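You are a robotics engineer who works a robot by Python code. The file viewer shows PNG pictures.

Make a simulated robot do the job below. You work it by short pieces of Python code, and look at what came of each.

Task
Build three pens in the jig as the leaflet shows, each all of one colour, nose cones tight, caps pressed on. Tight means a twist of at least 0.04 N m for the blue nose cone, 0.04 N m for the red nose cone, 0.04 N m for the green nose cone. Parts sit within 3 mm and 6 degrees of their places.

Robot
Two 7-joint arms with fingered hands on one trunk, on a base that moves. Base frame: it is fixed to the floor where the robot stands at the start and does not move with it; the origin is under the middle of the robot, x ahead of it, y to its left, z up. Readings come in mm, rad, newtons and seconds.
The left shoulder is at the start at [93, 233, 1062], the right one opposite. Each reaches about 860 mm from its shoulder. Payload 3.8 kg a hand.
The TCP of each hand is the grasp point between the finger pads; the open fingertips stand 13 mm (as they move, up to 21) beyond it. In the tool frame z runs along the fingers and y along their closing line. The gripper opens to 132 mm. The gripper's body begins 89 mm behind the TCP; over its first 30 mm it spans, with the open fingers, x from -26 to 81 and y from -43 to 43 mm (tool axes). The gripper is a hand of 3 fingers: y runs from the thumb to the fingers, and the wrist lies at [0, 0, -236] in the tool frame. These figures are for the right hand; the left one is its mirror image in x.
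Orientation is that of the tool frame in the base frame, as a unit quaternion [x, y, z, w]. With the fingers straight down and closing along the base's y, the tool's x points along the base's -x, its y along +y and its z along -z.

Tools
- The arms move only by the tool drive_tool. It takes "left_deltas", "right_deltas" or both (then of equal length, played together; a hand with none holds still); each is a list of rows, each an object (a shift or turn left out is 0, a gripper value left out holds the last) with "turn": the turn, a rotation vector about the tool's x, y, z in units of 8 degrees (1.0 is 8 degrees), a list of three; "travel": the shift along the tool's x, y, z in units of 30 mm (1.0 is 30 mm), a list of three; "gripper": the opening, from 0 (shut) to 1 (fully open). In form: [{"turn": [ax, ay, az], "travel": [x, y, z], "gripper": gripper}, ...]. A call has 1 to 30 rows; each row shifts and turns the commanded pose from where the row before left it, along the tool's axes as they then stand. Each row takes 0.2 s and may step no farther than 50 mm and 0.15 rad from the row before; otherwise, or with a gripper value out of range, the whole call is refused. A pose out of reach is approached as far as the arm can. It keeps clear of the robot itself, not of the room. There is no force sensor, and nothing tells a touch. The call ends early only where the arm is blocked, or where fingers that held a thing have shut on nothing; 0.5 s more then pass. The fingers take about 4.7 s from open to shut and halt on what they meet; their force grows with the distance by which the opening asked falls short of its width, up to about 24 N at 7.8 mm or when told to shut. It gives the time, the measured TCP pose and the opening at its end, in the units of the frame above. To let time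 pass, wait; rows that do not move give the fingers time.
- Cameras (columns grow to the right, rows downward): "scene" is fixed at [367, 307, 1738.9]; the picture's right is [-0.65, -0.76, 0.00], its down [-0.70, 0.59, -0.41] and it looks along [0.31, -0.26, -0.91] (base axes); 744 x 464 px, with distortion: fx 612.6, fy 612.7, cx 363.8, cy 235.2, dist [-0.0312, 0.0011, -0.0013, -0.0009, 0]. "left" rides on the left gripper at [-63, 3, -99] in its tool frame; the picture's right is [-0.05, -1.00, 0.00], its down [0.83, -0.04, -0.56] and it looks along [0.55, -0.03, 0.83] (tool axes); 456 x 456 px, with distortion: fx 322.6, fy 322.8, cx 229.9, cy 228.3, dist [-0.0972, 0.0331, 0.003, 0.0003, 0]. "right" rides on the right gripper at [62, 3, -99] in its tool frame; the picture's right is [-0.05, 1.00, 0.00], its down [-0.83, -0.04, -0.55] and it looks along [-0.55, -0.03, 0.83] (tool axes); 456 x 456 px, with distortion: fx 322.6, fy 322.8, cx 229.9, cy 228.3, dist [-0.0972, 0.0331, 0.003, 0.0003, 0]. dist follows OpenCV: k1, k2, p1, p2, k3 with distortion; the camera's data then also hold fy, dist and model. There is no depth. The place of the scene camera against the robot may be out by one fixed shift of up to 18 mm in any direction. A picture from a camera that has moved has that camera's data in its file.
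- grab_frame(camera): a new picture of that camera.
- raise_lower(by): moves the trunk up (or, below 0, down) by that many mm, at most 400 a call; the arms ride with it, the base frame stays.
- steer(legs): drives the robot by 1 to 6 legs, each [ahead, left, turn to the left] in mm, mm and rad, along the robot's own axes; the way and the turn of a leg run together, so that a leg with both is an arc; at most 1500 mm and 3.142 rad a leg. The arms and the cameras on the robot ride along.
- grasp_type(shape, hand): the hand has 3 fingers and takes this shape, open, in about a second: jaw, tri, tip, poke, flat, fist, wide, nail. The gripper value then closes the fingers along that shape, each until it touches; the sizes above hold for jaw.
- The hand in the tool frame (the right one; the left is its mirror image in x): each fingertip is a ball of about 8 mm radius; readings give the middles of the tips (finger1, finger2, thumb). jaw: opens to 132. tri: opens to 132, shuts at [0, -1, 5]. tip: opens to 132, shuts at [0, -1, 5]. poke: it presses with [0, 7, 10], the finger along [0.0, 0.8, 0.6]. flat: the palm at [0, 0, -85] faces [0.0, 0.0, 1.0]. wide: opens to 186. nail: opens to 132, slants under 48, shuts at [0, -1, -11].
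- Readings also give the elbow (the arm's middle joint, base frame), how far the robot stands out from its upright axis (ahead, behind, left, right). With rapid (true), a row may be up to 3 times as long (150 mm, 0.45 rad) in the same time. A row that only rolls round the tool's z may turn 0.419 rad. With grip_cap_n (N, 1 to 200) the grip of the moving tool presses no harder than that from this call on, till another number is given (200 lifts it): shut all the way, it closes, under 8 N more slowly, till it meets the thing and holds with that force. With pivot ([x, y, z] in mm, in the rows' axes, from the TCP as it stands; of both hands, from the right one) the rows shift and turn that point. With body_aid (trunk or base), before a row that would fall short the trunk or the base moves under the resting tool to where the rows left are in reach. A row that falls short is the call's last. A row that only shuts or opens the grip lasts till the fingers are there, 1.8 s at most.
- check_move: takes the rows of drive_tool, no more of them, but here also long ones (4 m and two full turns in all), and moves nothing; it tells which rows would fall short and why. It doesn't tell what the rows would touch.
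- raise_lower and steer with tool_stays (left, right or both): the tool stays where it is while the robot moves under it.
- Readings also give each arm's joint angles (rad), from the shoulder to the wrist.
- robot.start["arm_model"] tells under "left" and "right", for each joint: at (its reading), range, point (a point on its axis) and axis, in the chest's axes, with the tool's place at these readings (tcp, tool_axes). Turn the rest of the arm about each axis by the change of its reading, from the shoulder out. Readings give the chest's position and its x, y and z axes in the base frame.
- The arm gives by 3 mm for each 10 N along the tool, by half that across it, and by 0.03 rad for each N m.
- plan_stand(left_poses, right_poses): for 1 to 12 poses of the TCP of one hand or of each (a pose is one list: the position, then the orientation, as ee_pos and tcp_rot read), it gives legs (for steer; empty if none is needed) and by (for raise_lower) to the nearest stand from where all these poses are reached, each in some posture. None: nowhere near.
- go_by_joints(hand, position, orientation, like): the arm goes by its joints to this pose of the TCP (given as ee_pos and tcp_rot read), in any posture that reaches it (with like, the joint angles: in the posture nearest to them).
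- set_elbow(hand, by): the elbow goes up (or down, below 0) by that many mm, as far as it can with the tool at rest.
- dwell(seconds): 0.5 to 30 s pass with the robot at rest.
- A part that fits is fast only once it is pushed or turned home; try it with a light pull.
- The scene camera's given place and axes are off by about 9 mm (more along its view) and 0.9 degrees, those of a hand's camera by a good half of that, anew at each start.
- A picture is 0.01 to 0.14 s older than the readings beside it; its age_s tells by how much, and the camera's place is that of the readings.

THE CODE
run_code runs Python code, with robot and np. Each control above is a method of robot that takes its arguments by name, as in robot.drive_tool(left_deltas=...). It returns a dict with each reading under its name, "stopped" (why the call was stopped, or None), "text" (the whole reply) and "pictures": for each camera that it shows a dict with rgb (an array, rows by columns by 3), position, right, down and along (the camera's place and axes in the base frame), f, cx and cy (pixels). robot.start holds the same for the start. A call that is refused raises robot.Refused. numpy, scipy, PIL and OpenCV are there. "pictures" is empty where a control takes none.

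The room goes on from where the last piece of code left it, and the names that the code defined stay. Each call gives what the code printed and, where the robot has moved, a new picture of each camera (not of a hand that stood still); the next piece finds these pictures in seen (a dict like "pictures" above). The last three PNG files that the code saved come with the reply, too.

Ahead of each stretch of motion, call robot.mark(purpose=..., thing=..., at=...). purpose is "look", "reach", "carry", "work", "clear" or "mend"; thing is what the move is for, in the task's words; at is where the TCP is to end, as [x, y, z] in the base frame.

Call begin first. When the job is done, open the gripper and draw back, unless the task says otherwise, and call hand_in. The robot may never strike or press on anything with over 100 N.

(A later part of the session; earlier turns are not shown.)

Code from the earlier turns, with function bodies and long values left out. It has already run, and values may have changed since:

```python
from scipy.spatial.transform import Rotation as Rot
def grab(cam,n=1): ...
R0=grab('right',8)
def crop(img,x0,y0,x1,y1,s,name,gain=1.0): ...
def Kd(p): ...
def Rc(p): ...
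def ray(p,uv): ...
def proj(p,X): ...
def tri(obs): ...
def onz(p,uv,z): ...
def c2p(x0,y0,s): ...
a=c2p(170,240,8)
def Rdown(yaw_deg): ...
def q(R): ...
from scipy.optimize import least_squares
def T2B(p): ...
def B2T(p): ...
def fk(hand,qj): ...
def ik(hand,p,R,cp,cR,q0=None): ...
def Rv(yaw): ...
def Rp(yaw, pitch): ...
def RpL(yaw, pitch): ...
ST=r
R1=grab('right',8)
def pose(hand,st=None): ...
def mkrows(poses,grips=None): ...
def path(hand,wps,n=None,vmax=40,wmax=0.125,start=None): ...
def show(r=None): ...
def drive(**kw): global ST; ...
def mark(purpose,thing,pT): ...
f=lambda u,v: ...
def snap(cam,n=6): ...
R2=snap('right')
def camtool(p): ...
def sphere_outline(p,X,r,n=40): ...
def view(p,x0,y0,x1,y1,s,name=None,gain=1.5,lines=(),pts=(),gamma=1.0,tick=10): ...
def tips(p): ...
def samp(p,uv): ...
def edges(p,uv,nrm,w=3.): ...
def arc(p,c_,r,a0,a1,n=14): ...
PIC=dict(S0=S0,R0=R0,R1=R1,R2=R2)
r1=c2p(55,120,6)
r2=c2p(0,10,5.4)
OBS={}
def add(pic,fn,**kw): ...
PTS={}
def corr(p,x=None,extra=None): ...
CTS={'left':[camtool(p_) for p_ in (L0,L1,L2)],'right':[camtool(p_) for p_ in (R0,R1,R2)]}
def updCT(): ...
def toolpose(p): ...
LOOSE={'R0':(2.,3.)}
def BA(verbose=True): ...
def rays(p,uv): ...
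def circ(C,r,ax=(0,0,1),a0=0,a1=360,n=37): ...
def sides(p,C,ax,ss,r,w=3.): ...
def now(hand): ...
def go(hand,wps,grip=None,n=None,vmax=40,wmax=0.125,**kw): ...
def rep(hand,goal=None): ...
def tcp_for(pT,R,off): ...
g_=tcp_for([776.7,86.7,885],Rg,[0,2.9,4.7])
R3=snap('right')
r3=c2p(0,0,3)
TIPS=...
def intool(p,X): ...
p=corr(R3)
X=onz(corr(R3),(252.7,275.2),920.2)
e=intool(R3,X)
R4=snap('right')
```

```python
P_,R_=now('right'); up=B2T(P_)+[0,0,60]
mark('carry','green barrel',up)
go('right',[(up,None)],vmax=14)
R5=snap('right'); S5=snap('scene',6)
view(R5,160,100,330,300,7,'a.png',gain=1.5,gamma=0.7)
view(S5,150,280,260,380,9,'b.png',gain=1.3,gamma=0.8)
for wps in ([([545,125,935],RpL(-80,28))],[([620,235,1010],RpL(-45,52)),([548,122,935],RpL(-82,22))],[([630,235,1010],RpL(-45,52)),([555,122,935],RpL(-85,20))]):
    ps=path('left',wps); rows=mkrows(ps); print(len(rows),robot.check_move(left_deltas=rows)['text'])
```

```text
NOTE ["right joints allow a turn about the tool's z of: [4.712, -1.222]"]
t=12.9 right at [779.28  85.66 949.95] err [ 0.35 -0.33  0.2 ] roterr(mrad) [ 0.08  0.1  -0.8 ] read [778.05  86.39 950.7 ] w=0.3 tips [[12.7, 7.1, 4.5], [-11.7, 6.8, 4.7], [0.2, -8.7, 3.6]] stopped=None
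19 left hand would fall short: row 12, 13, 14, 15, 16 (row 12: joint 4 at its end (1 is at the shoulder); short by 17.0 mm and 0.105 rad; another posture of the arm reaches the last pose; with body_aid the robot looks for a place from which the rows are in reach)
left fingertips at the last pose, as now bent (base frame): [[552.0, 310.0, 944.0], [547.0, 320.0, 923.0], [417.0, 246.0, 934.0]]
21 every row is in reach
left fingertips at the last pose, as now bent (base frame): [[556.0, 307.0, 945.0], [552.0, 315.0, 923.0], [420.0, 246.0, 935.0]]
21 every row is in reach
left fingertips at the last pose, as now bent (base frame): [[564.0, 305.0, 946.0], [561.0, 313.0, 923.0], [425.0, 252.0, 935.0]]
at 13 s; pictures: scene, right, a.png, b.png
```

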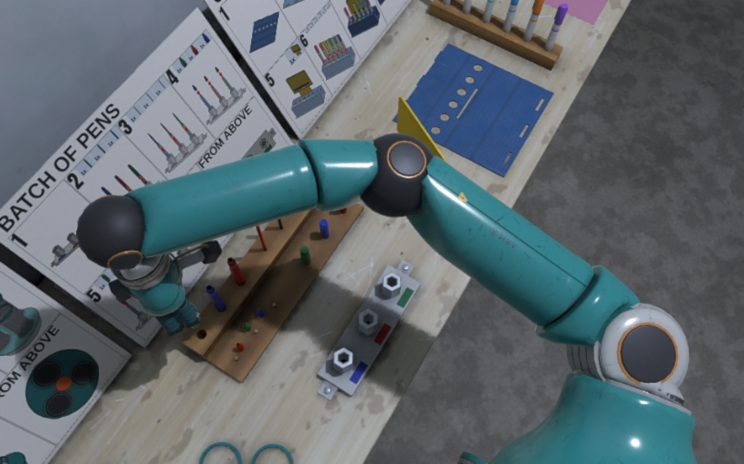

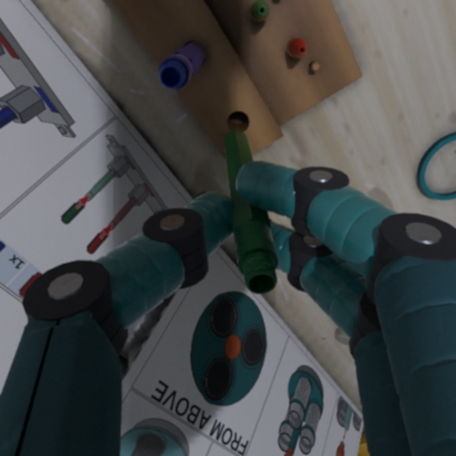

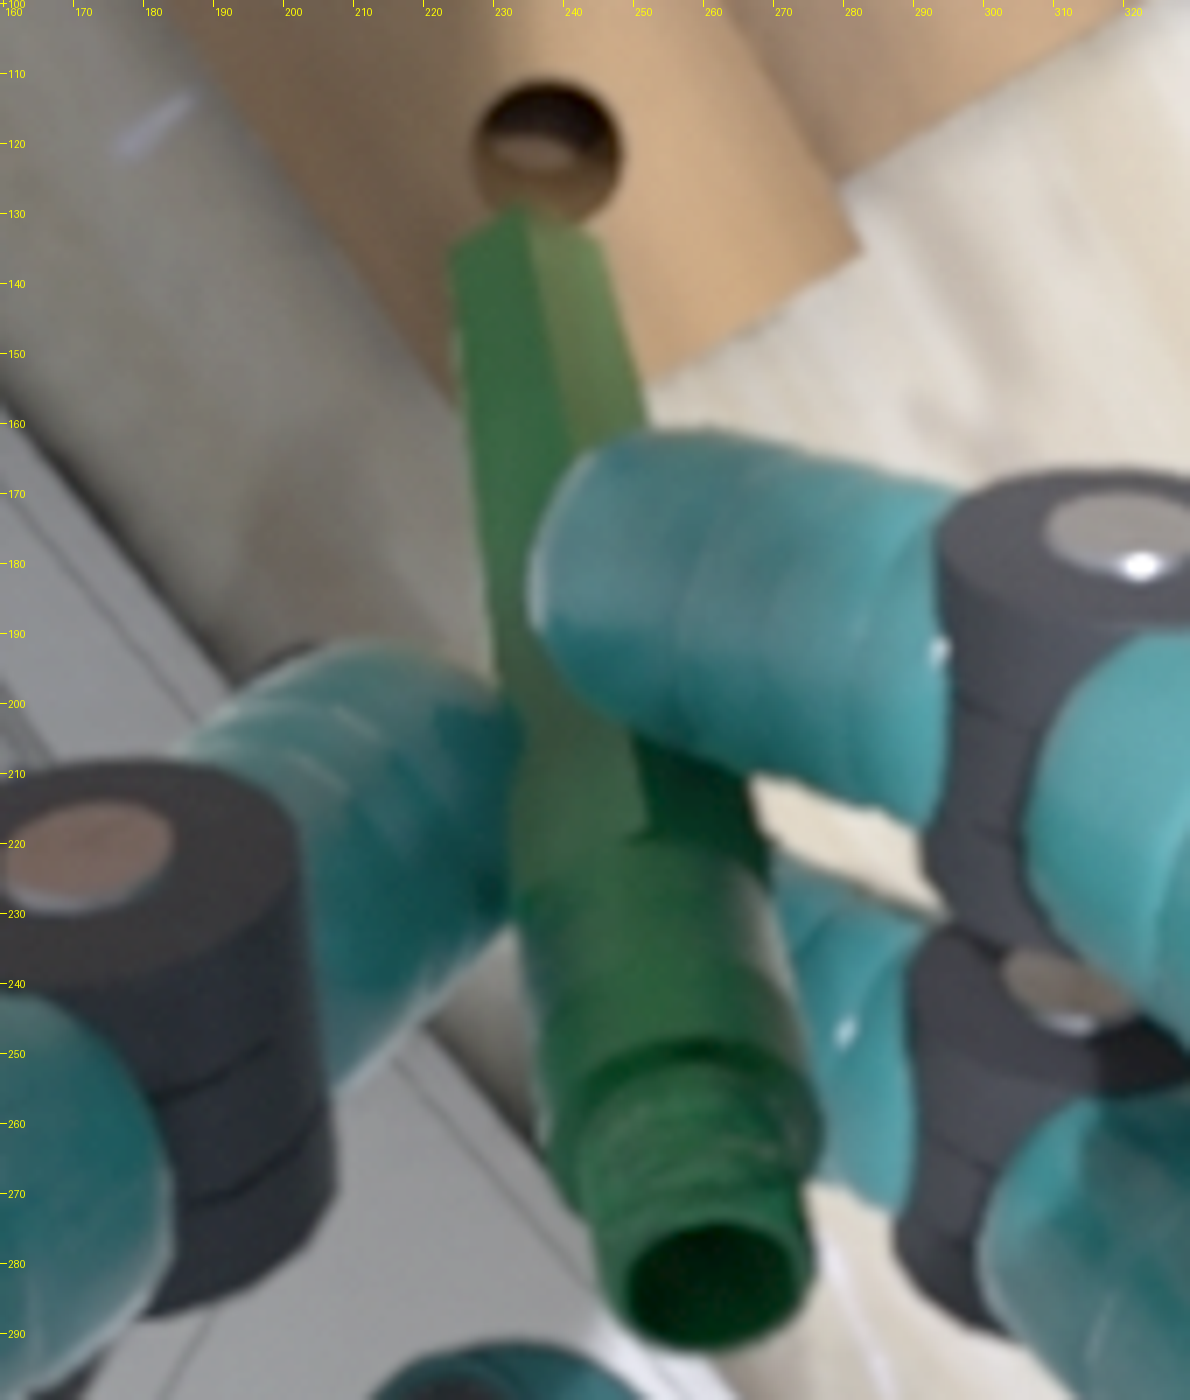

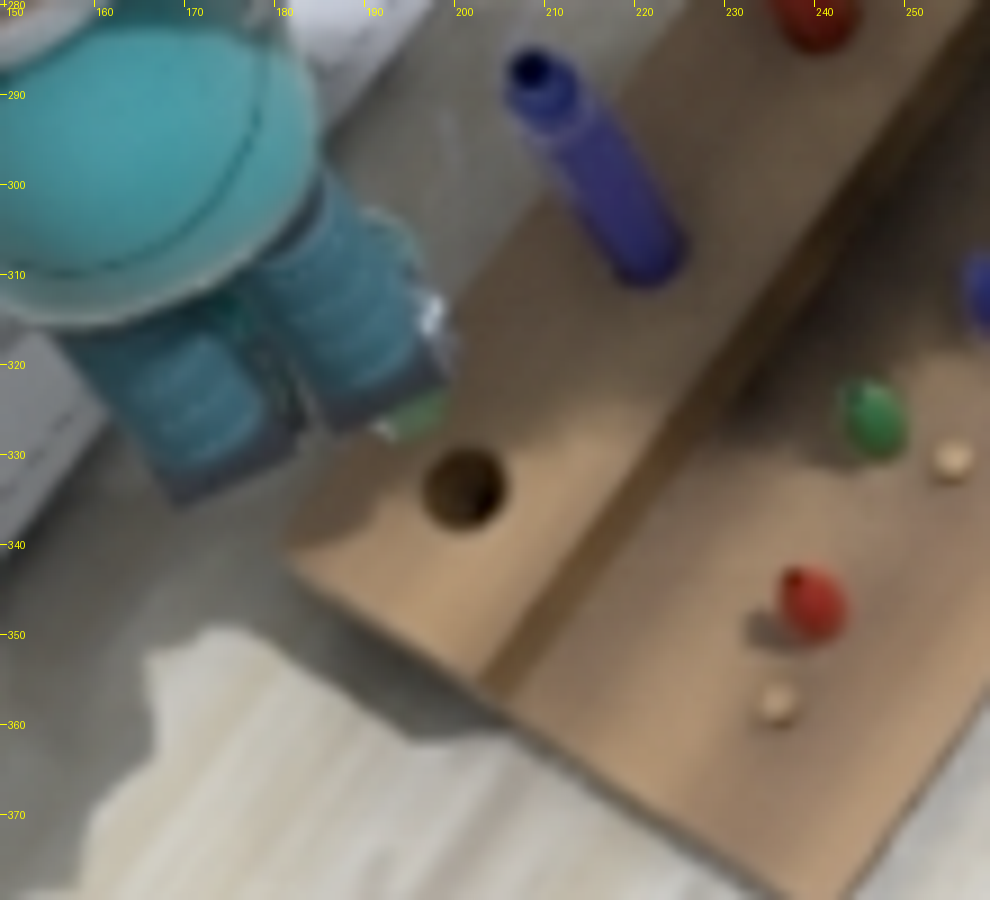

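```python
def toolcam(p):
    """the calibrated camera expressed in its own tool frame"""
    P_,R_=toolpose(p); o=corr(p); M=R_.T@Rc(o); o.update(position=R_.T@(o['position']-P_),right=M[:,0],down=M[:,1],along=M[:,2]); return o
p=corr(R5); v7=c2p(160,100,7)
H=onz(p,v7(548,155),830.3); print(B2T(H))
view(R5,215,100,265,150,20,'a.png',gain=1.5,gamma=0.7,lines=[proj(p,circ(H,7.4))]+[proj(p,circ(H-[0,0,dz],7.4,a0=20,a1=100)) for dz in (20,30)])
def barrel_inhand(P,top,vs,L=110.,ztop=-30.1):
    pc=toolcam(P)
    def model(x):
        R_=Rot.from_rotvec(x[3:6]).as_matrix(); T_=x[:3]
        loc=np.array([[0,0,0],[3.464,-6,L],[6.928,0,L],[3.464,6,L]]); return T_+loc@R_.T,R_
    def fn(x): return np.r_[(proj(pc,model(x)[0])-np.array([top]+vs)).ravel()/0.4,(x[2]-ztop)/0.5]
    s=least_squares(fn,[0,3,ztop,0,0,0]); X,R_=model(s.x)
    print('top',s.x[:3],'bottom',s.x[:3]+R_[:,2]*L,'rot deg',np.degrees(s.x[3:]),'res',s.fun.round(1))
    return s.x[:3]+R_[:,2]*L,R_
for L in (110,115,120): bb,Rb=barrel_inhand(R5,v7(712,1287),[v7(449,253),v7(520,202),v7(601,240)],L)
```

```text
[777.02  86.23 830.3 ]
top [ -2.34   5.12 -30.12] bottom [ 1.11 -0.52 79.68] rot deg [ 2.92  1.84 -1.44] res [-0.  -0.  -0.2 -0.1  0.5  0.4 -0.3 -0.3 -0. ]
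top [ -2.28   5.12 -30.18] bottom [-0.47 -0.52 84.67] rot deg [ 2.8   0.94 -1.51] res [-0.  -0.   0.6 -0.3  0.5  0.6 -1.1 -0.4 -0.2]
top [ -2.24   5.11 -30.23] bottom [-2.05 -0.52 89.64] rot deg [ 2.69  0.13 -1.57] res [-0.  -0.   1.3 -0.5  0.5  0.9 -1.8 -0.5 -0.3]
at 13 s; pictures: a.png
```

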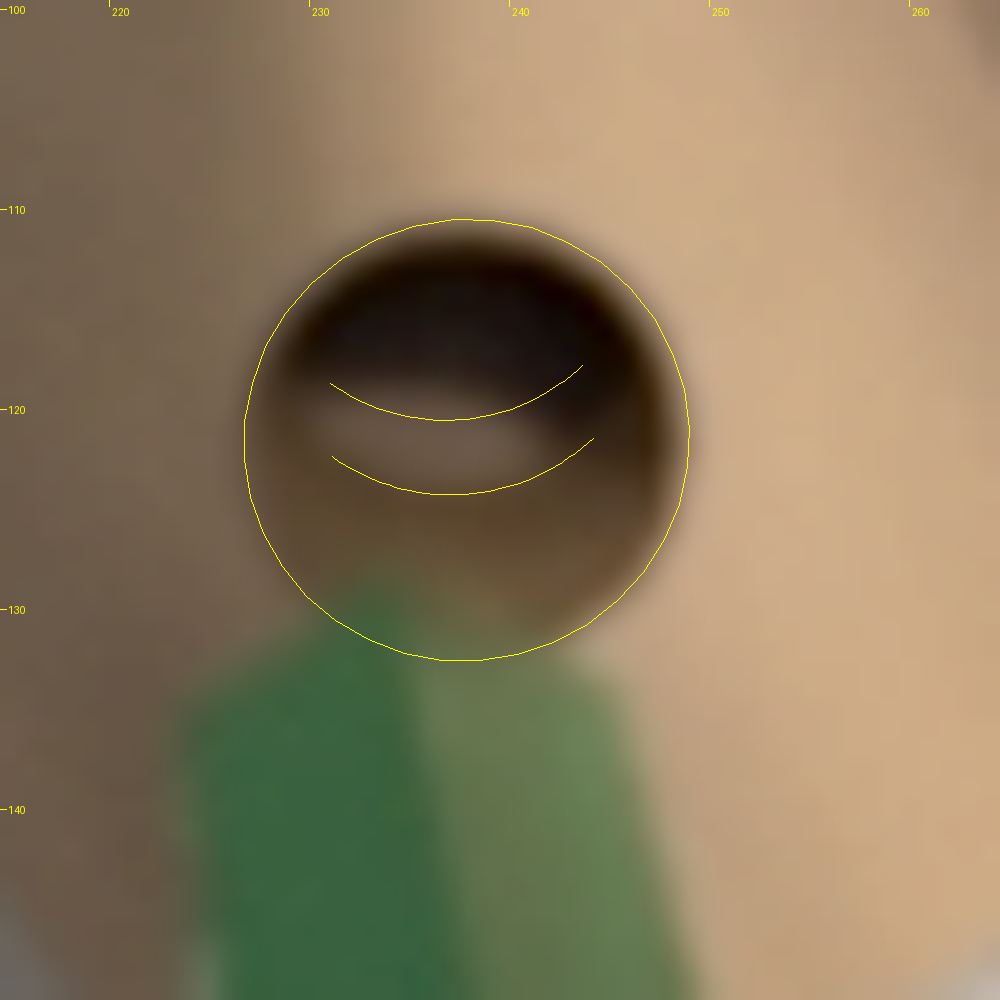

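```python
bb,Rb=barrel_inhand(R5,v7(712,1287),[v7(449,253),v7(520,202),v7(601,240)],110)
def both(wl,wr,n,gl=None,gr=None,check=False,**kw):
    pl=path('left',wl,n,start=now('left')); pr=path('right',wr,n,start=now('right'))
    a_=dict(left_deltas=mkrows(pl,None if gl is None else [gl/132]*n),right_deltas=mkrows(pr,None if gr is None else [gr/132]*n))
    t=robot.check_move(**a_)['text']
    if check or not t.startswith('every'): print(t); return
    r=drive(**a_,**kw); rep('left',pl[-1]); rep('right',pr[-1]); return r
Rt=Rv(-1)@Rb.T; g_=tcp_for([569.3,-130.4,859],Rt,bb); print(g_)
mark('carry','green barrel',g_)
both([([630,235,1010],RpL(-45,52)),([553,118,935],RpL(-84,20))],[([715,40,953],Rv(43)),(g_,Rt)],21)
show()
R6=snap('right'); L6=snap('left')
view(R6,0,0,456,456,3,'a.png',gain=1.3,gamma=0.8,pts=proj(corr(R6),np.array(list(PTS.values()))),tick=20)
view(L6,0,0,456,456,3,'b.png',gain=1.3,gamma=0.8,pts=proj(corr(L6),np.array(list(PTS.values()))),tick=20,lines=[sphere_outline(toolcam(L6),np.array(X),8) for X in ST['left_fingertips']])
```

```text
top [ -2.34   5.12 -30.12] bottom [ 1.11 -0.52 79.68] rot deg [ 2.92  1.84 -1.44] res [-0.  -0.  -0.2 -0.1  0.5  0.4 -0.3 -0.3 -0. ]
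[ 567.76 -133.9   938.6 ]
NOTE ["left joints allow a turn about the tool's z of: [1.222, -6.283]", "right joints allow a turn about the tool's z of: [3.316, -2.618]"]
t=17.5 left at [555.47 118.39 934.14] err [ 2.47  0.39 -0.86] roterr(mrad) [ 1.92 -6.91  3.23] read [553.21 117.51 935.2 ] w=131.9 tips [[-12.8, 73.7, 4.8], [12.1, 73.8, 4.5], [0.3, -75.0, 3.8]] stopped=None
t=17.5 right at [ 566.62 -133.78  937.52] err [-1.14  0.12 -1.08] roterr(mrad) [ 4.13 -0.5  10.12] read [ 569.09 -134.3   938.8 ] w=0.3 tips [[11.9, 8.4, 5.0], [-11.7, 6.8, 4.7], [0.2, -8.7, 3.6]] stopped=None
t 17.5 stopped None
left T [553.21 117.51 935.2 ] z [0.1028, -0.9342, -0.3415] y [0.9942, 0.1079, 0.0042] w 131.9 [[-12.8, 73.7, 4.8], [12.1, 73.8, 4.5], [0.3, -75.0, 3.8]] 
    q [1.335, 1.384, -0.864, 2.463, -1.497, 0.367, -1.78] elbow [ 448.34  622.76 1019.7 ]
right T [ 569.09 -134.3   938.8 ] z [0.0316, 0.0533, -0.9981] y [0.0328, 0.998, 0.0544] w 0.3 [[11.9, 8.4, 5.0], [-11.7, 6.8, 4.7], [0.2, -8.7, 3.6]] 
    q [2.089, 1.695, -1.22, 2.29, 1.955, -1.555, -0.438] elbow [ 402.83 -398.62 1149.5 ]
at 17 s; pictures: scene, right, left, a.png, b.png
```

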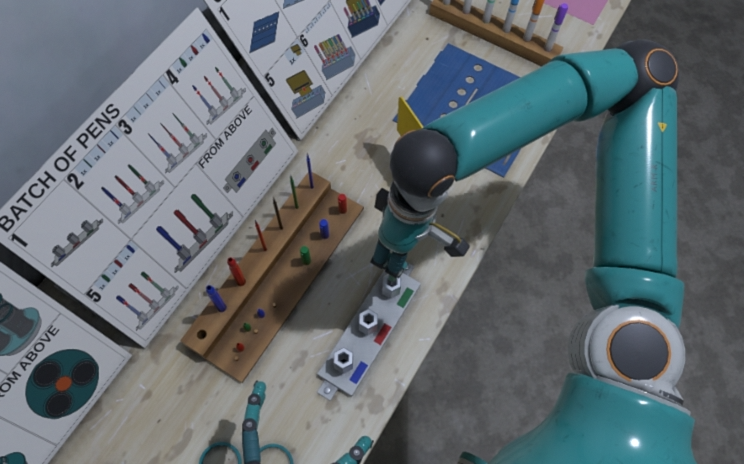

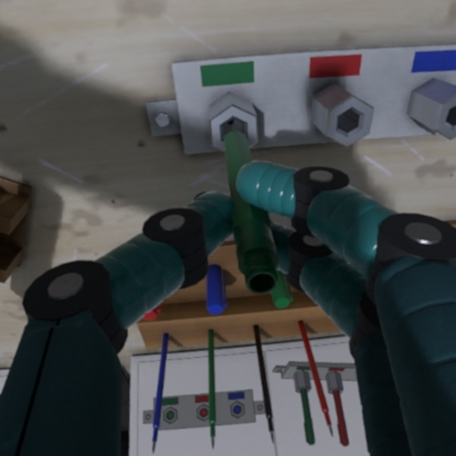

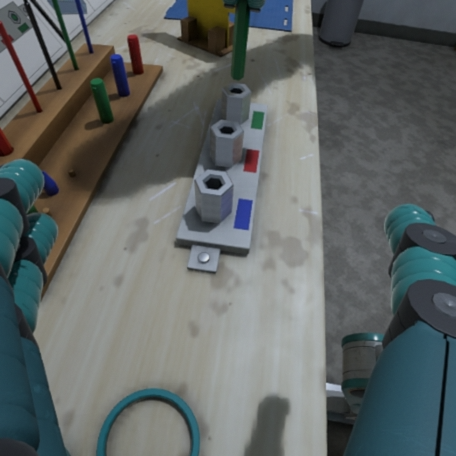

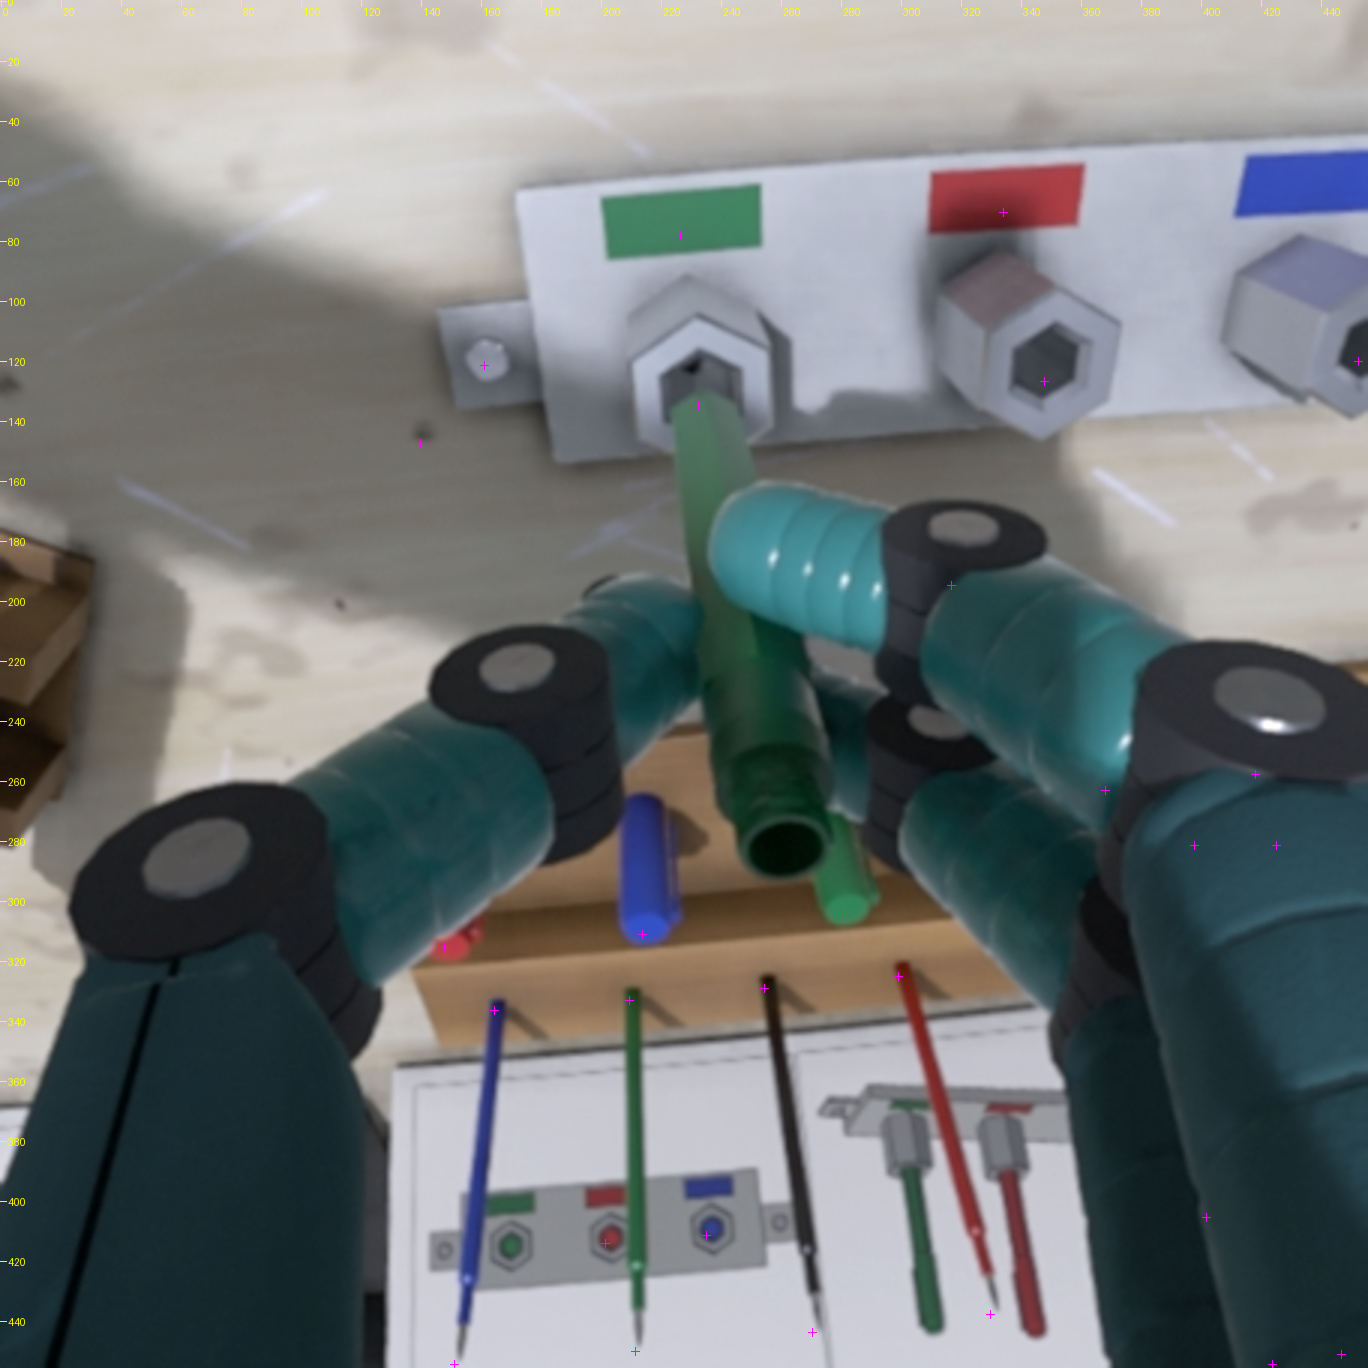

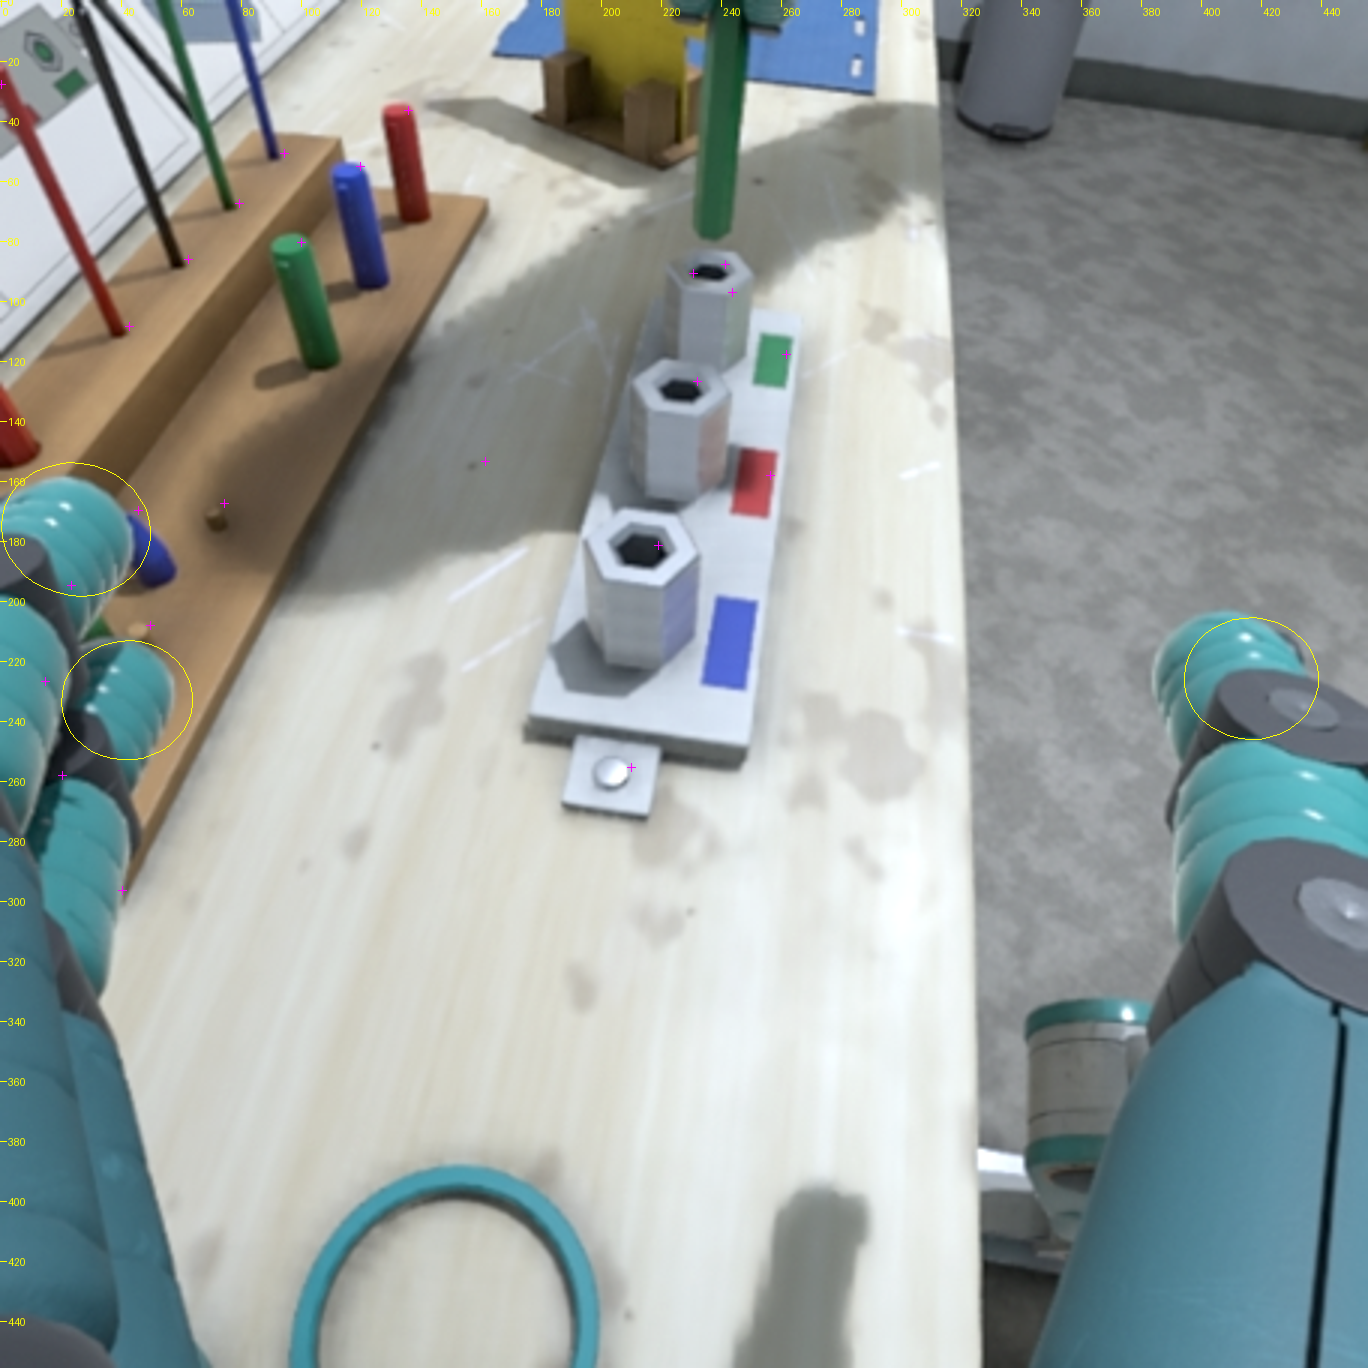

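```python
view(R6,130,40,390,170,6,'a.png',gain=1.2,gamma=0.8)
view(L6,170,0,280,200,7,'b.png',gain=1.1,gamma=0.9)
view(R6,130,255,350,456,6,'c.png',gain=1.2,gamma=0.8)
```

```text
at 17 s; pictures: a.png, b.png, c.png
```

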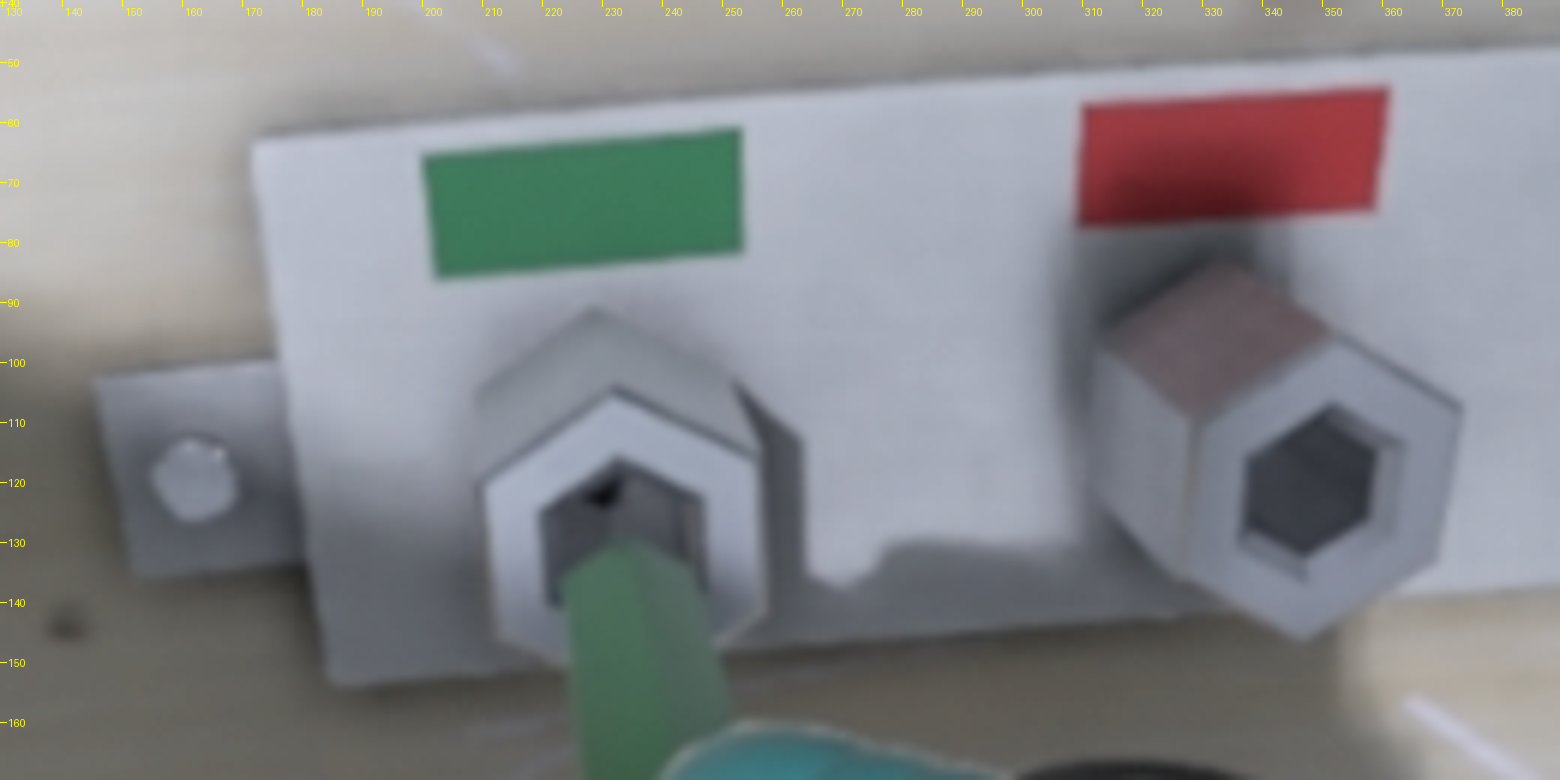

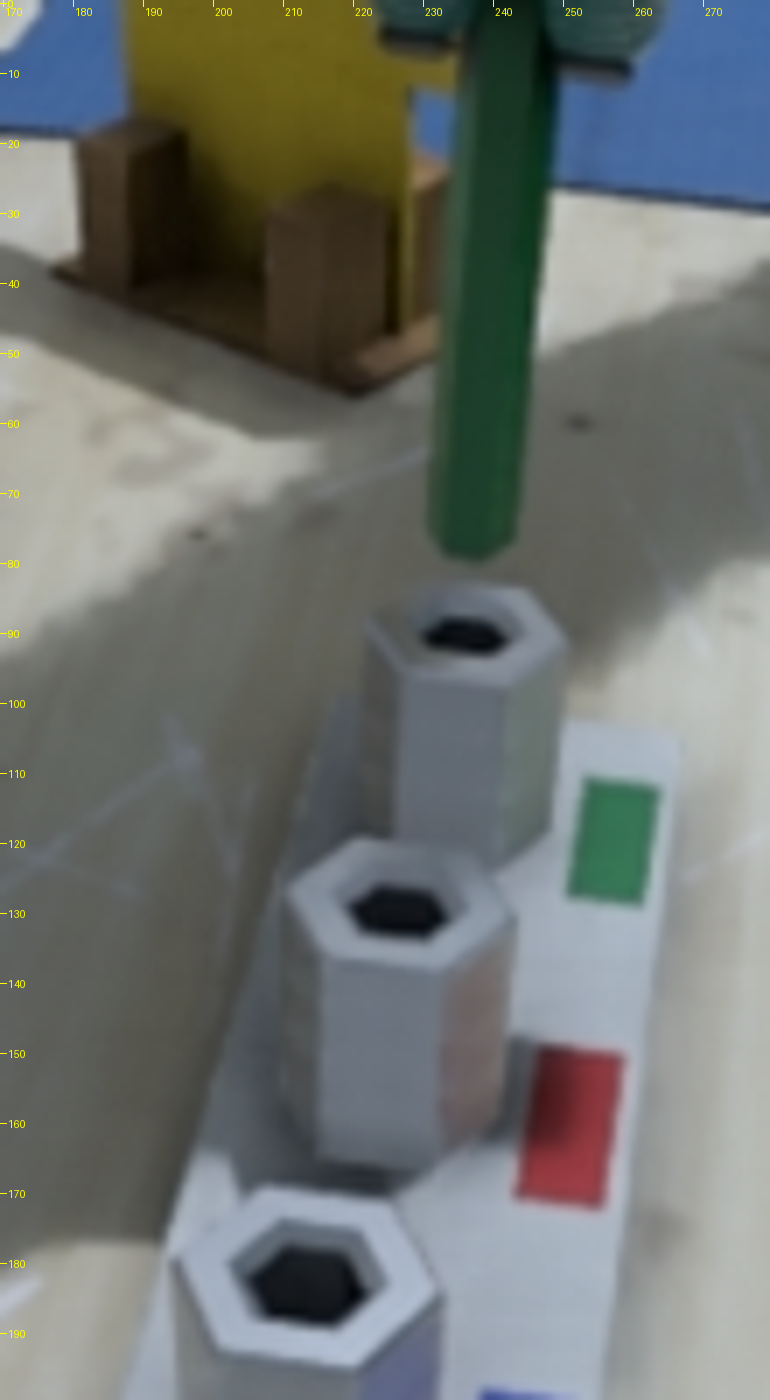

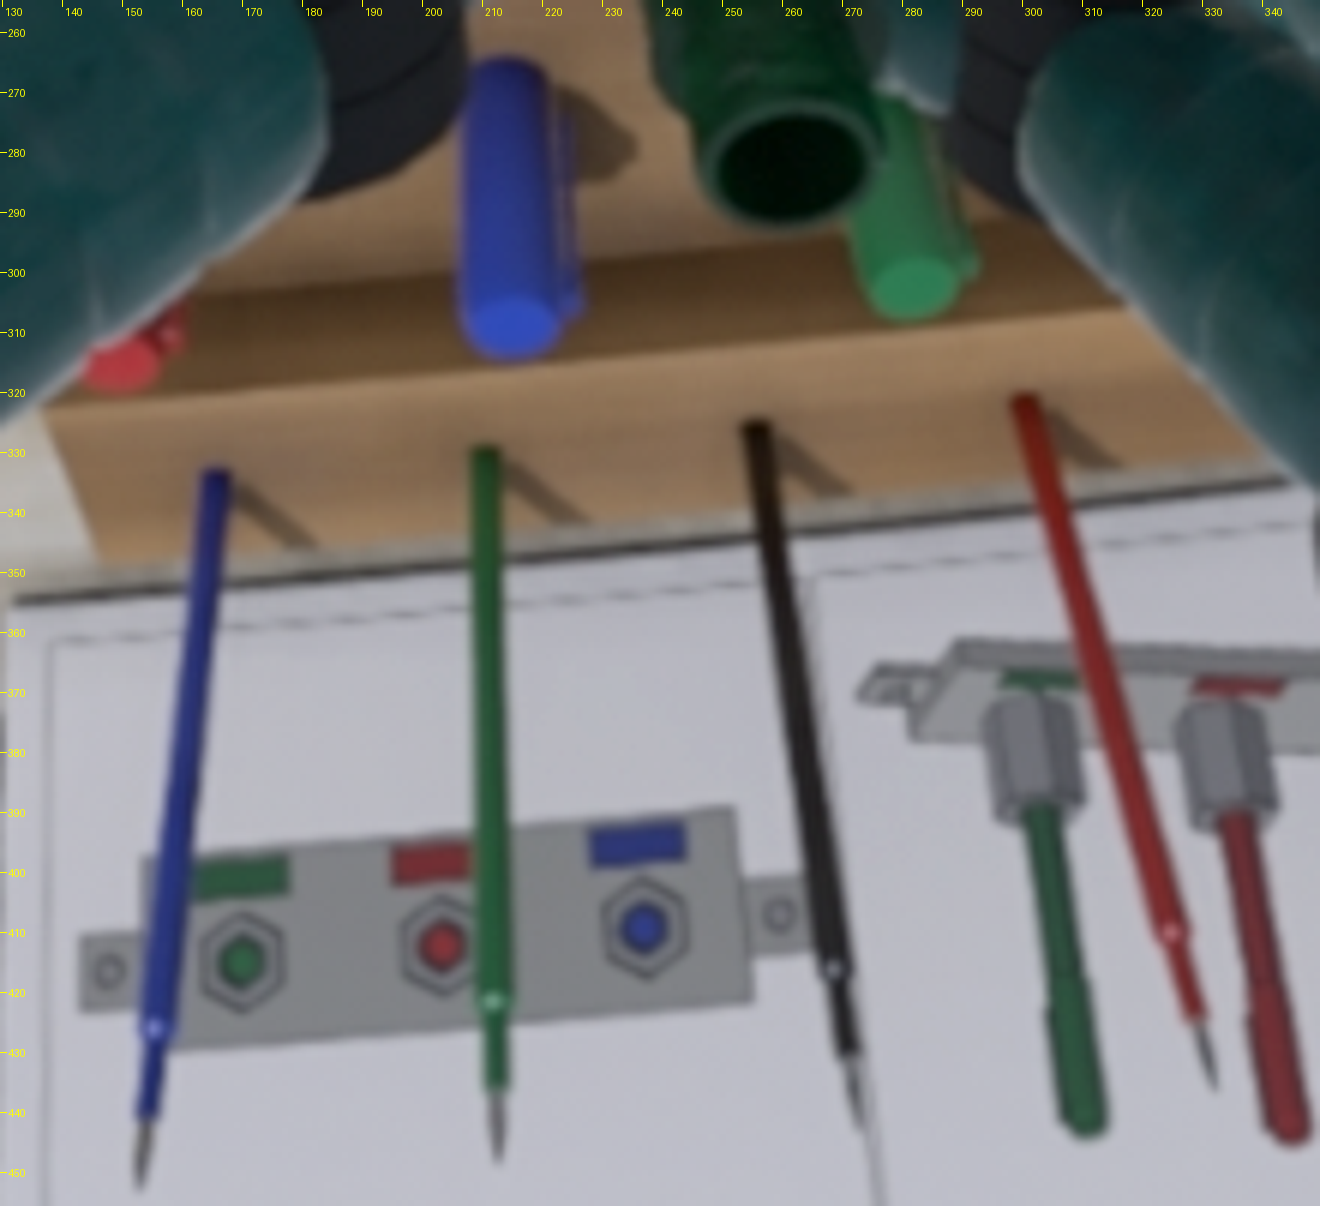

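```python
PIC['R6']=R6; PIC['L6']=L6
va=c2p(130,40,6); vb=c2p(170,0,7); vc=c2p(130,255,6)
def isect(a1,a2,b1,b2):
    h=lambda p:np.r_[p,1.]; x=np.cross(np.cross(h(a1),h(a2)),np.cross(h(b1),h(b2))); return tuple(x[:2]/x[2])
add('R6',va,screwR=(195,479),spot=(66,626),labG=isect((423,155),(744,252),(741,127),(436,280)),labR=isect((1083,104),(1376,210),(1389,87),(1077,229)),
    sockG=isect((480,486),(768,609),(758,456),(497,640)),sockR=isect((1196,422),(1438,562),(1463,404),(1186,580)))
add('R6',vc,capB=(514,328),capG=(912,288),refBb=(216,478),refGb=(486,454),refKb=(756,429),refRb=(1025,403),refB=(139,1191),refG=(499,1163),refR=(1217,1091),faR=(442,945),faB=(644,928))
add('L6',vb,sockG=isect((362,622),(567,644),(525,590),(398,677)),sockR=isect((286,890),(517,914),(472,848),(325,958)),sockB=isect((175,1258),(439,1291),(394,1198),(221,1354)),labG=isect((585,777),(643,905),(661,785),(566,897)),labR=isect((537,1045),(605,1208),(625,1053),(513,1199)),spot3=(196,534))
add('R6',r3,spot3=(340,604))
add('L6',r3,screwL=(611,773),spot2=(473,466),capR=(399,110),capB=(348,170),capG=(289,243),refBb=(274,157),refGb=(229,207),refKb=(177,264),refRb=(119,332),peg1=(214,513),labB=isect((717,597),(746,690),(758,600),(701,685)))
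for p_ in (R6,L6): CTS[p_['cam']].append(camtool(p_)); print(camtool(p_)[0])
updCT()
TIPS+=[(L6,0,arc(L6,(21,181),22.5,260,380)),(L6,1,arc(L6,(37,233),20.5,290,380)),(L6,2,arc(L6,(406,225),21.5,160,280))]
for i in ('R1','R2','R3','R6','L6'): LOOSE[i]=(0.6,1.5)
BA()
```

```text
[ 64.61   3.74 -97.31]
[-62.29   4.26 -99.65]
scene [ 0.26  7.19  2.09 19.11 15.09 16.95] +- [2.75 2.52 1.46 2.79 2.98 1.89]
left [ 3.94 -0.38 -1.57 -2.44  0.66  0.78] +- [0.52 0.5  0.46 3.03 2.92 2.13]
right [-3.89 -0.24  4.01 -8.14  1.31  1.92] +- [0.28 0.27 0.41 1.89 1.9  1.87]
S0 rms 0.19 [-0.    0.   -0.   -0.01 -0.01 -0.02] []
R0 rms 0.21 [-1.09 -0.4   1.34  0.6   1.35  1.47] []
R1 rms 0.19 [-0.51  0.27 -0.02  0.03  1.67  0.18] []
R2 rms 0.16 [-0.33 -0.41 -0.27  0.43  0.21  0.77] []
R3 rms 0.09 [ 0.25  0.47 -0.11  0.23 -0.15 -0.31] []
R6 rms 0.15 [ 1.32  0.17 -0.12  0.12 -2.01 -1.82] []
L6 rms 0.16 [-0.2  -0.51  0.45 -0.54  0.3  -0.24] []
tip r 7.96 dt [[-0.9, -0.1, -0.2], [0.9, -0.1, 0.5], [0.1, 0.2, 0.1], [-0.3, 0.3, -0.3], [0.4, 0.2, 0.1], [0.3, 0.1, 0.2], [-1.0, -0.2, -0.2], [0.2, -0.7, 0.2], [-0.3, 0.0, -0.2], [1.1, -0.1, -0.2], [-0.8, 0.1, 0.3], [-0.2, -0.1, -0.0]]
  screwR [ 569.3  -177.48  804.53]
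  screwL [573.19  57.08 804.1 ]
  sockG [ 569.98 -129.94  843.69]
  sockR [570.83 -59.96 844.22]
  sockB [572.25   9.94 843.6 ]
  labG [ 543.47 -129.65  809.57]
  labR [544.67 -59.44 809.35]
  spot [ 587.25 -197.74  799.71]
  spot2 [643.89 -61.65 799.89]
  barG [776.54  86.81 920.98]
  barB [776.06  36.56 919.93]
  barR [775.18 -13.56 920.04]
  peg1 [713.93 -12.89 813.61]
  peg2 [714.87  37.92 815.67]
  peg3 [715.61  87.74 815.31]
  coneG [729.8   40.12 832.91]
  coneR [720.55  71.14 832.45]
  coneB [724.06  11.01 833.54]
  capR [ 709.44 -211.8   855.5 ]
  capB [ 711.36 -157.28  855.85]
  capG [ 712.52 -102.44  855.54]
  refBb [ 771.75 -213.71  830.99]
  refGb [ 772.6  -168.48  830.88]
  refKb [ 773.23 -123.41  831.1 ]
  refRb [774.14 -78.41 831.05]
  refB [ 771.   -213.41  938.06]
  refG [ 770.67 -168.    938.41]
  refK [ 771.81 -123.28  937.37]
  refR [772.52 -78.24 938.29]
  faR [ 875.35 -190.19  864.07]
  faB [ 876.28 -152.3   864.13]
  icG [912.91 100.53 916.79]
  icR [911.84  73.31 917.3 ]
  icB [911.03  46.86 917.76]
  grid [915.8   36.34 925.96]
  labB [545.78  10.88 809.69]
  rackL [689.83 112.67 808.58]
  spot3 [ 632.68 -232.08  799.51]
at 17 s; pictures: none, as the robot has not moved
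```

```python
def resect(P,obs,sp=0.8,sr=1.5,verbose=True):
    """per-picture pose correction from known points: obs {name or tuple: uv}"""
    X=np.array([PTS[k] for k in obs]); U=np.array(list(obs.values()))
    fn=lambda e:np.r_[(np.atleast_2d(proj(corr(P,None,e),X))-U).ravel()/0.25,e[:3]/sp,e[3:]/sr]
    s=least_squares(fn,np.zeros(6),loss='soft_l1',f_scale=2.)
    if verbose: print('resect',s.x,'rms',round(0.25*np.sqrt((s.fun[:-6]**2).mean()),2))
    P['extra']=s.x; return corr(P,None,s.x)
def obsof(i): return {k:v[i] for k,v in OBS.items() if i in v and k in PTS}
def tooltrue(P):
    """tool pose consistent with the resected camera"""
    pc=toolcam(P); pw=corr(P,None,P.get('extra')); R_=Rc(pw)@Rc(pc).T; return pw['position']-R_@pc['position'],R_
pr=resect(R6,obsof('R6')); pl=resect(L6,obsof('L6'))
P_,R_=tooltrue(R6); print('tool',B2T(P_))
bb,Rb=barrel_inhand(R6,vc(793,167),[va(558,577),va(625,534),va(697,570)],110)
Bw=P_+R_@bb; ax=-(R_@Rb)[:,2]; print('bottom',B2T(Bw),'axis',B2T(ax).round(4).tolist(),'yaw',np.degrees(np.arctan2(*(-B2T((R_@Rb)[:,0]))[[1,0]])))
ss,lo,hi,G,lat,E=sides(pl,Bw,ax,np.arange(6,60,6),6.9); print(B2T(lat),hi-lo,(hi+lo)/2)
def hexa(C,r,yaw=-1,ax=(0,0,1)): return circ(C,r,ax,yaw,yaw+360,7)
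view(L6,205,0,270,110,12,'b.png',gain=1.1,gamma=0.9,pts=E,lines=[proj(pl,hexa(Bw,6.93)),proj(pl,hexa(PTS['sockG'],15.8))])
view(R6,195,85,275,170,14,'a.png',gain=1.2,gamma=0.8,lines=[proj(pr,hexa(Bw,6.93)),proj(pr,hexa(PTS['sockG'],15.8)),proj(pr,hexa(PTS['sockG'],9.3))])
```

```text
resect [ 1.32  0.2  -0.14  0.05 -2.06 -1.88] rms 0.15
resect [-0.23 -0.57  0.54 -0.24  0.33 -0.17] rms 0.15
tool [ 568.61 -134.27  937.76]
top [ -1.6    5.19 -30.26] bottom [ 0.79 -0.76 79.56] rot deg [3.11 1.22 0.8 ] res [-0.  -0.   1.6 -0.3  0.4  0.7 -2.  -0.4 -0.3]
bottom [ 570.6  -130.75  858.3 ] axis [-0.0116, -0.0002, 0.9999] yaw -2.7913949415437718
[1.   0.07 0.01] [13.69 13.8  13.4  13.7  13.41 13.51 13.89 13.89 13.71] [-0.36 -0.2  -0.4  -0.35 -0.49 -0.34 -0.43 -0.61 -0.6 ]
at 17 s; pictures: b.png, a.png
```

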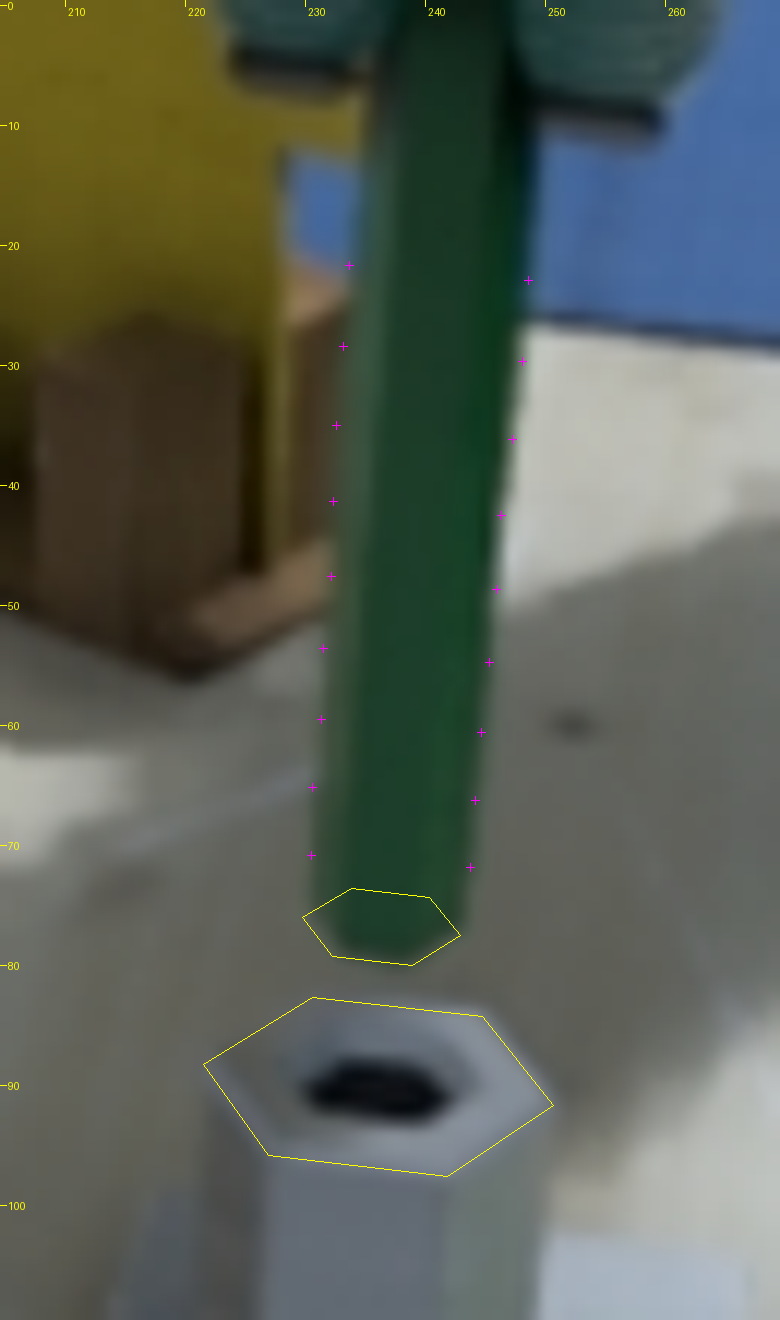

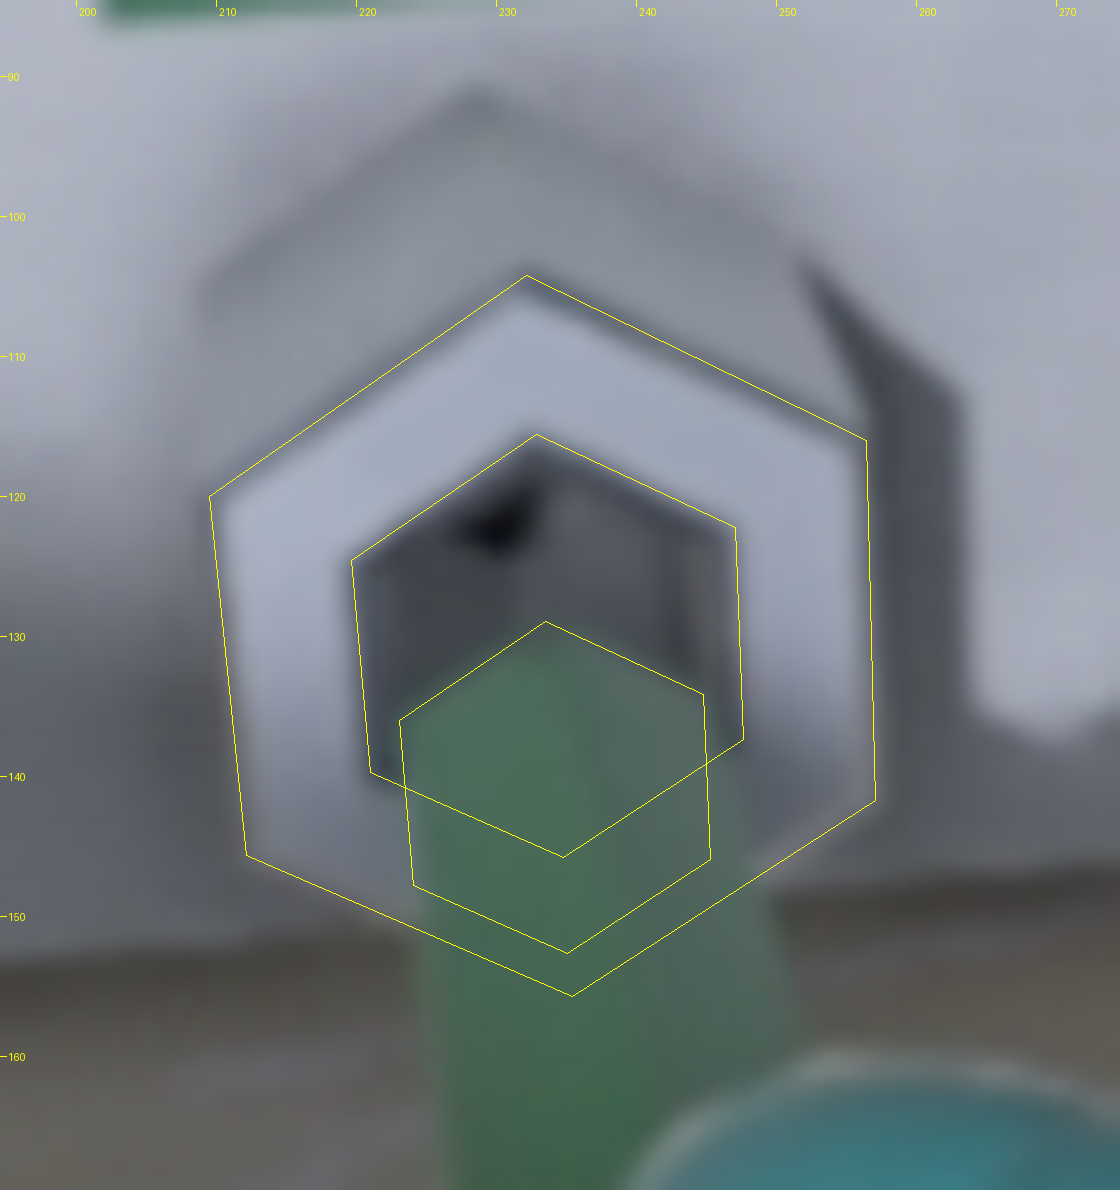

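```python
for z in (808,810,812,814,816): print(z,proj(pr,hexa(np.r_[PTS['sockG'][:2],z],7.2)[0]))
def rel(hand,steps,pivot=(0,0,0),grip=None,n=None,vmax=40,wmax=0.125,**kw):
    """steps: cumulative (shift in table axes, rotvec in table axes or None) of the tool-frame point pivot"""
    P0,R0_=now(hand); pv=np.array(pivot,float); c0=B2T(P0+R0_@pv); wps=[]; Rn=R0_
    for dT,rv in steps:
        if rv is not None: Rn=Rot.from_rotvec(T2B(rv)).as_matrix()@R0_
        wps.append((tcp_for(c0+np.array(dT),Rn,pv),Rn))
    ps=path(hand,wps,n,vmax,wmax,start=(P0,R0_)); rows=mkrows(ps,None if grip is None else [grip/132]*(len(ps)-1))
    r=drive(**{hand+'_deltas':rows},**kw); rep(hand,ps[-1]); return r
mark('carry','green barrel',B2T(P_)+[1,0.6,-42])
rel('right',[([-0.35,0.6,-9],[0,0.016,0.01]),([-0.35,0.6,-42],None)],pivot=bb,vmax=7)
R7=snap('right'); L7=snap('left')
view(R7,160,100,330,320,5,'a.png',gain=1.3,gamma=0.8)
view(L7,190,0,290,130,9,'b.png',gain=1.2,gamma=0.8)
```

```text
808 [230.98 124.01]
810 [231.16 124.91]
812 [231.34 125.83]
814 [231.52 126.77]
816 [231.71 127.71]
NOTE ["right joints allow a turn about the tool's z of: [3.316, -2.443]"]
t=19.5 right at [ 570.34 -134.41  895.29] err [ 2.28 -1.12 -0.51] roterr(mrad) [-2.53 -2.3  -6.4 ] read [ 569.17 -132.75  895.1 ] w=0.3 tips [[11.9, 8.4, 5.0], [-11.7, 6.8, 4.7], [0.2, -8.7, 3.6]] stopped=None
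at 20 s; pictures: scene, right, a.png, b.png
```

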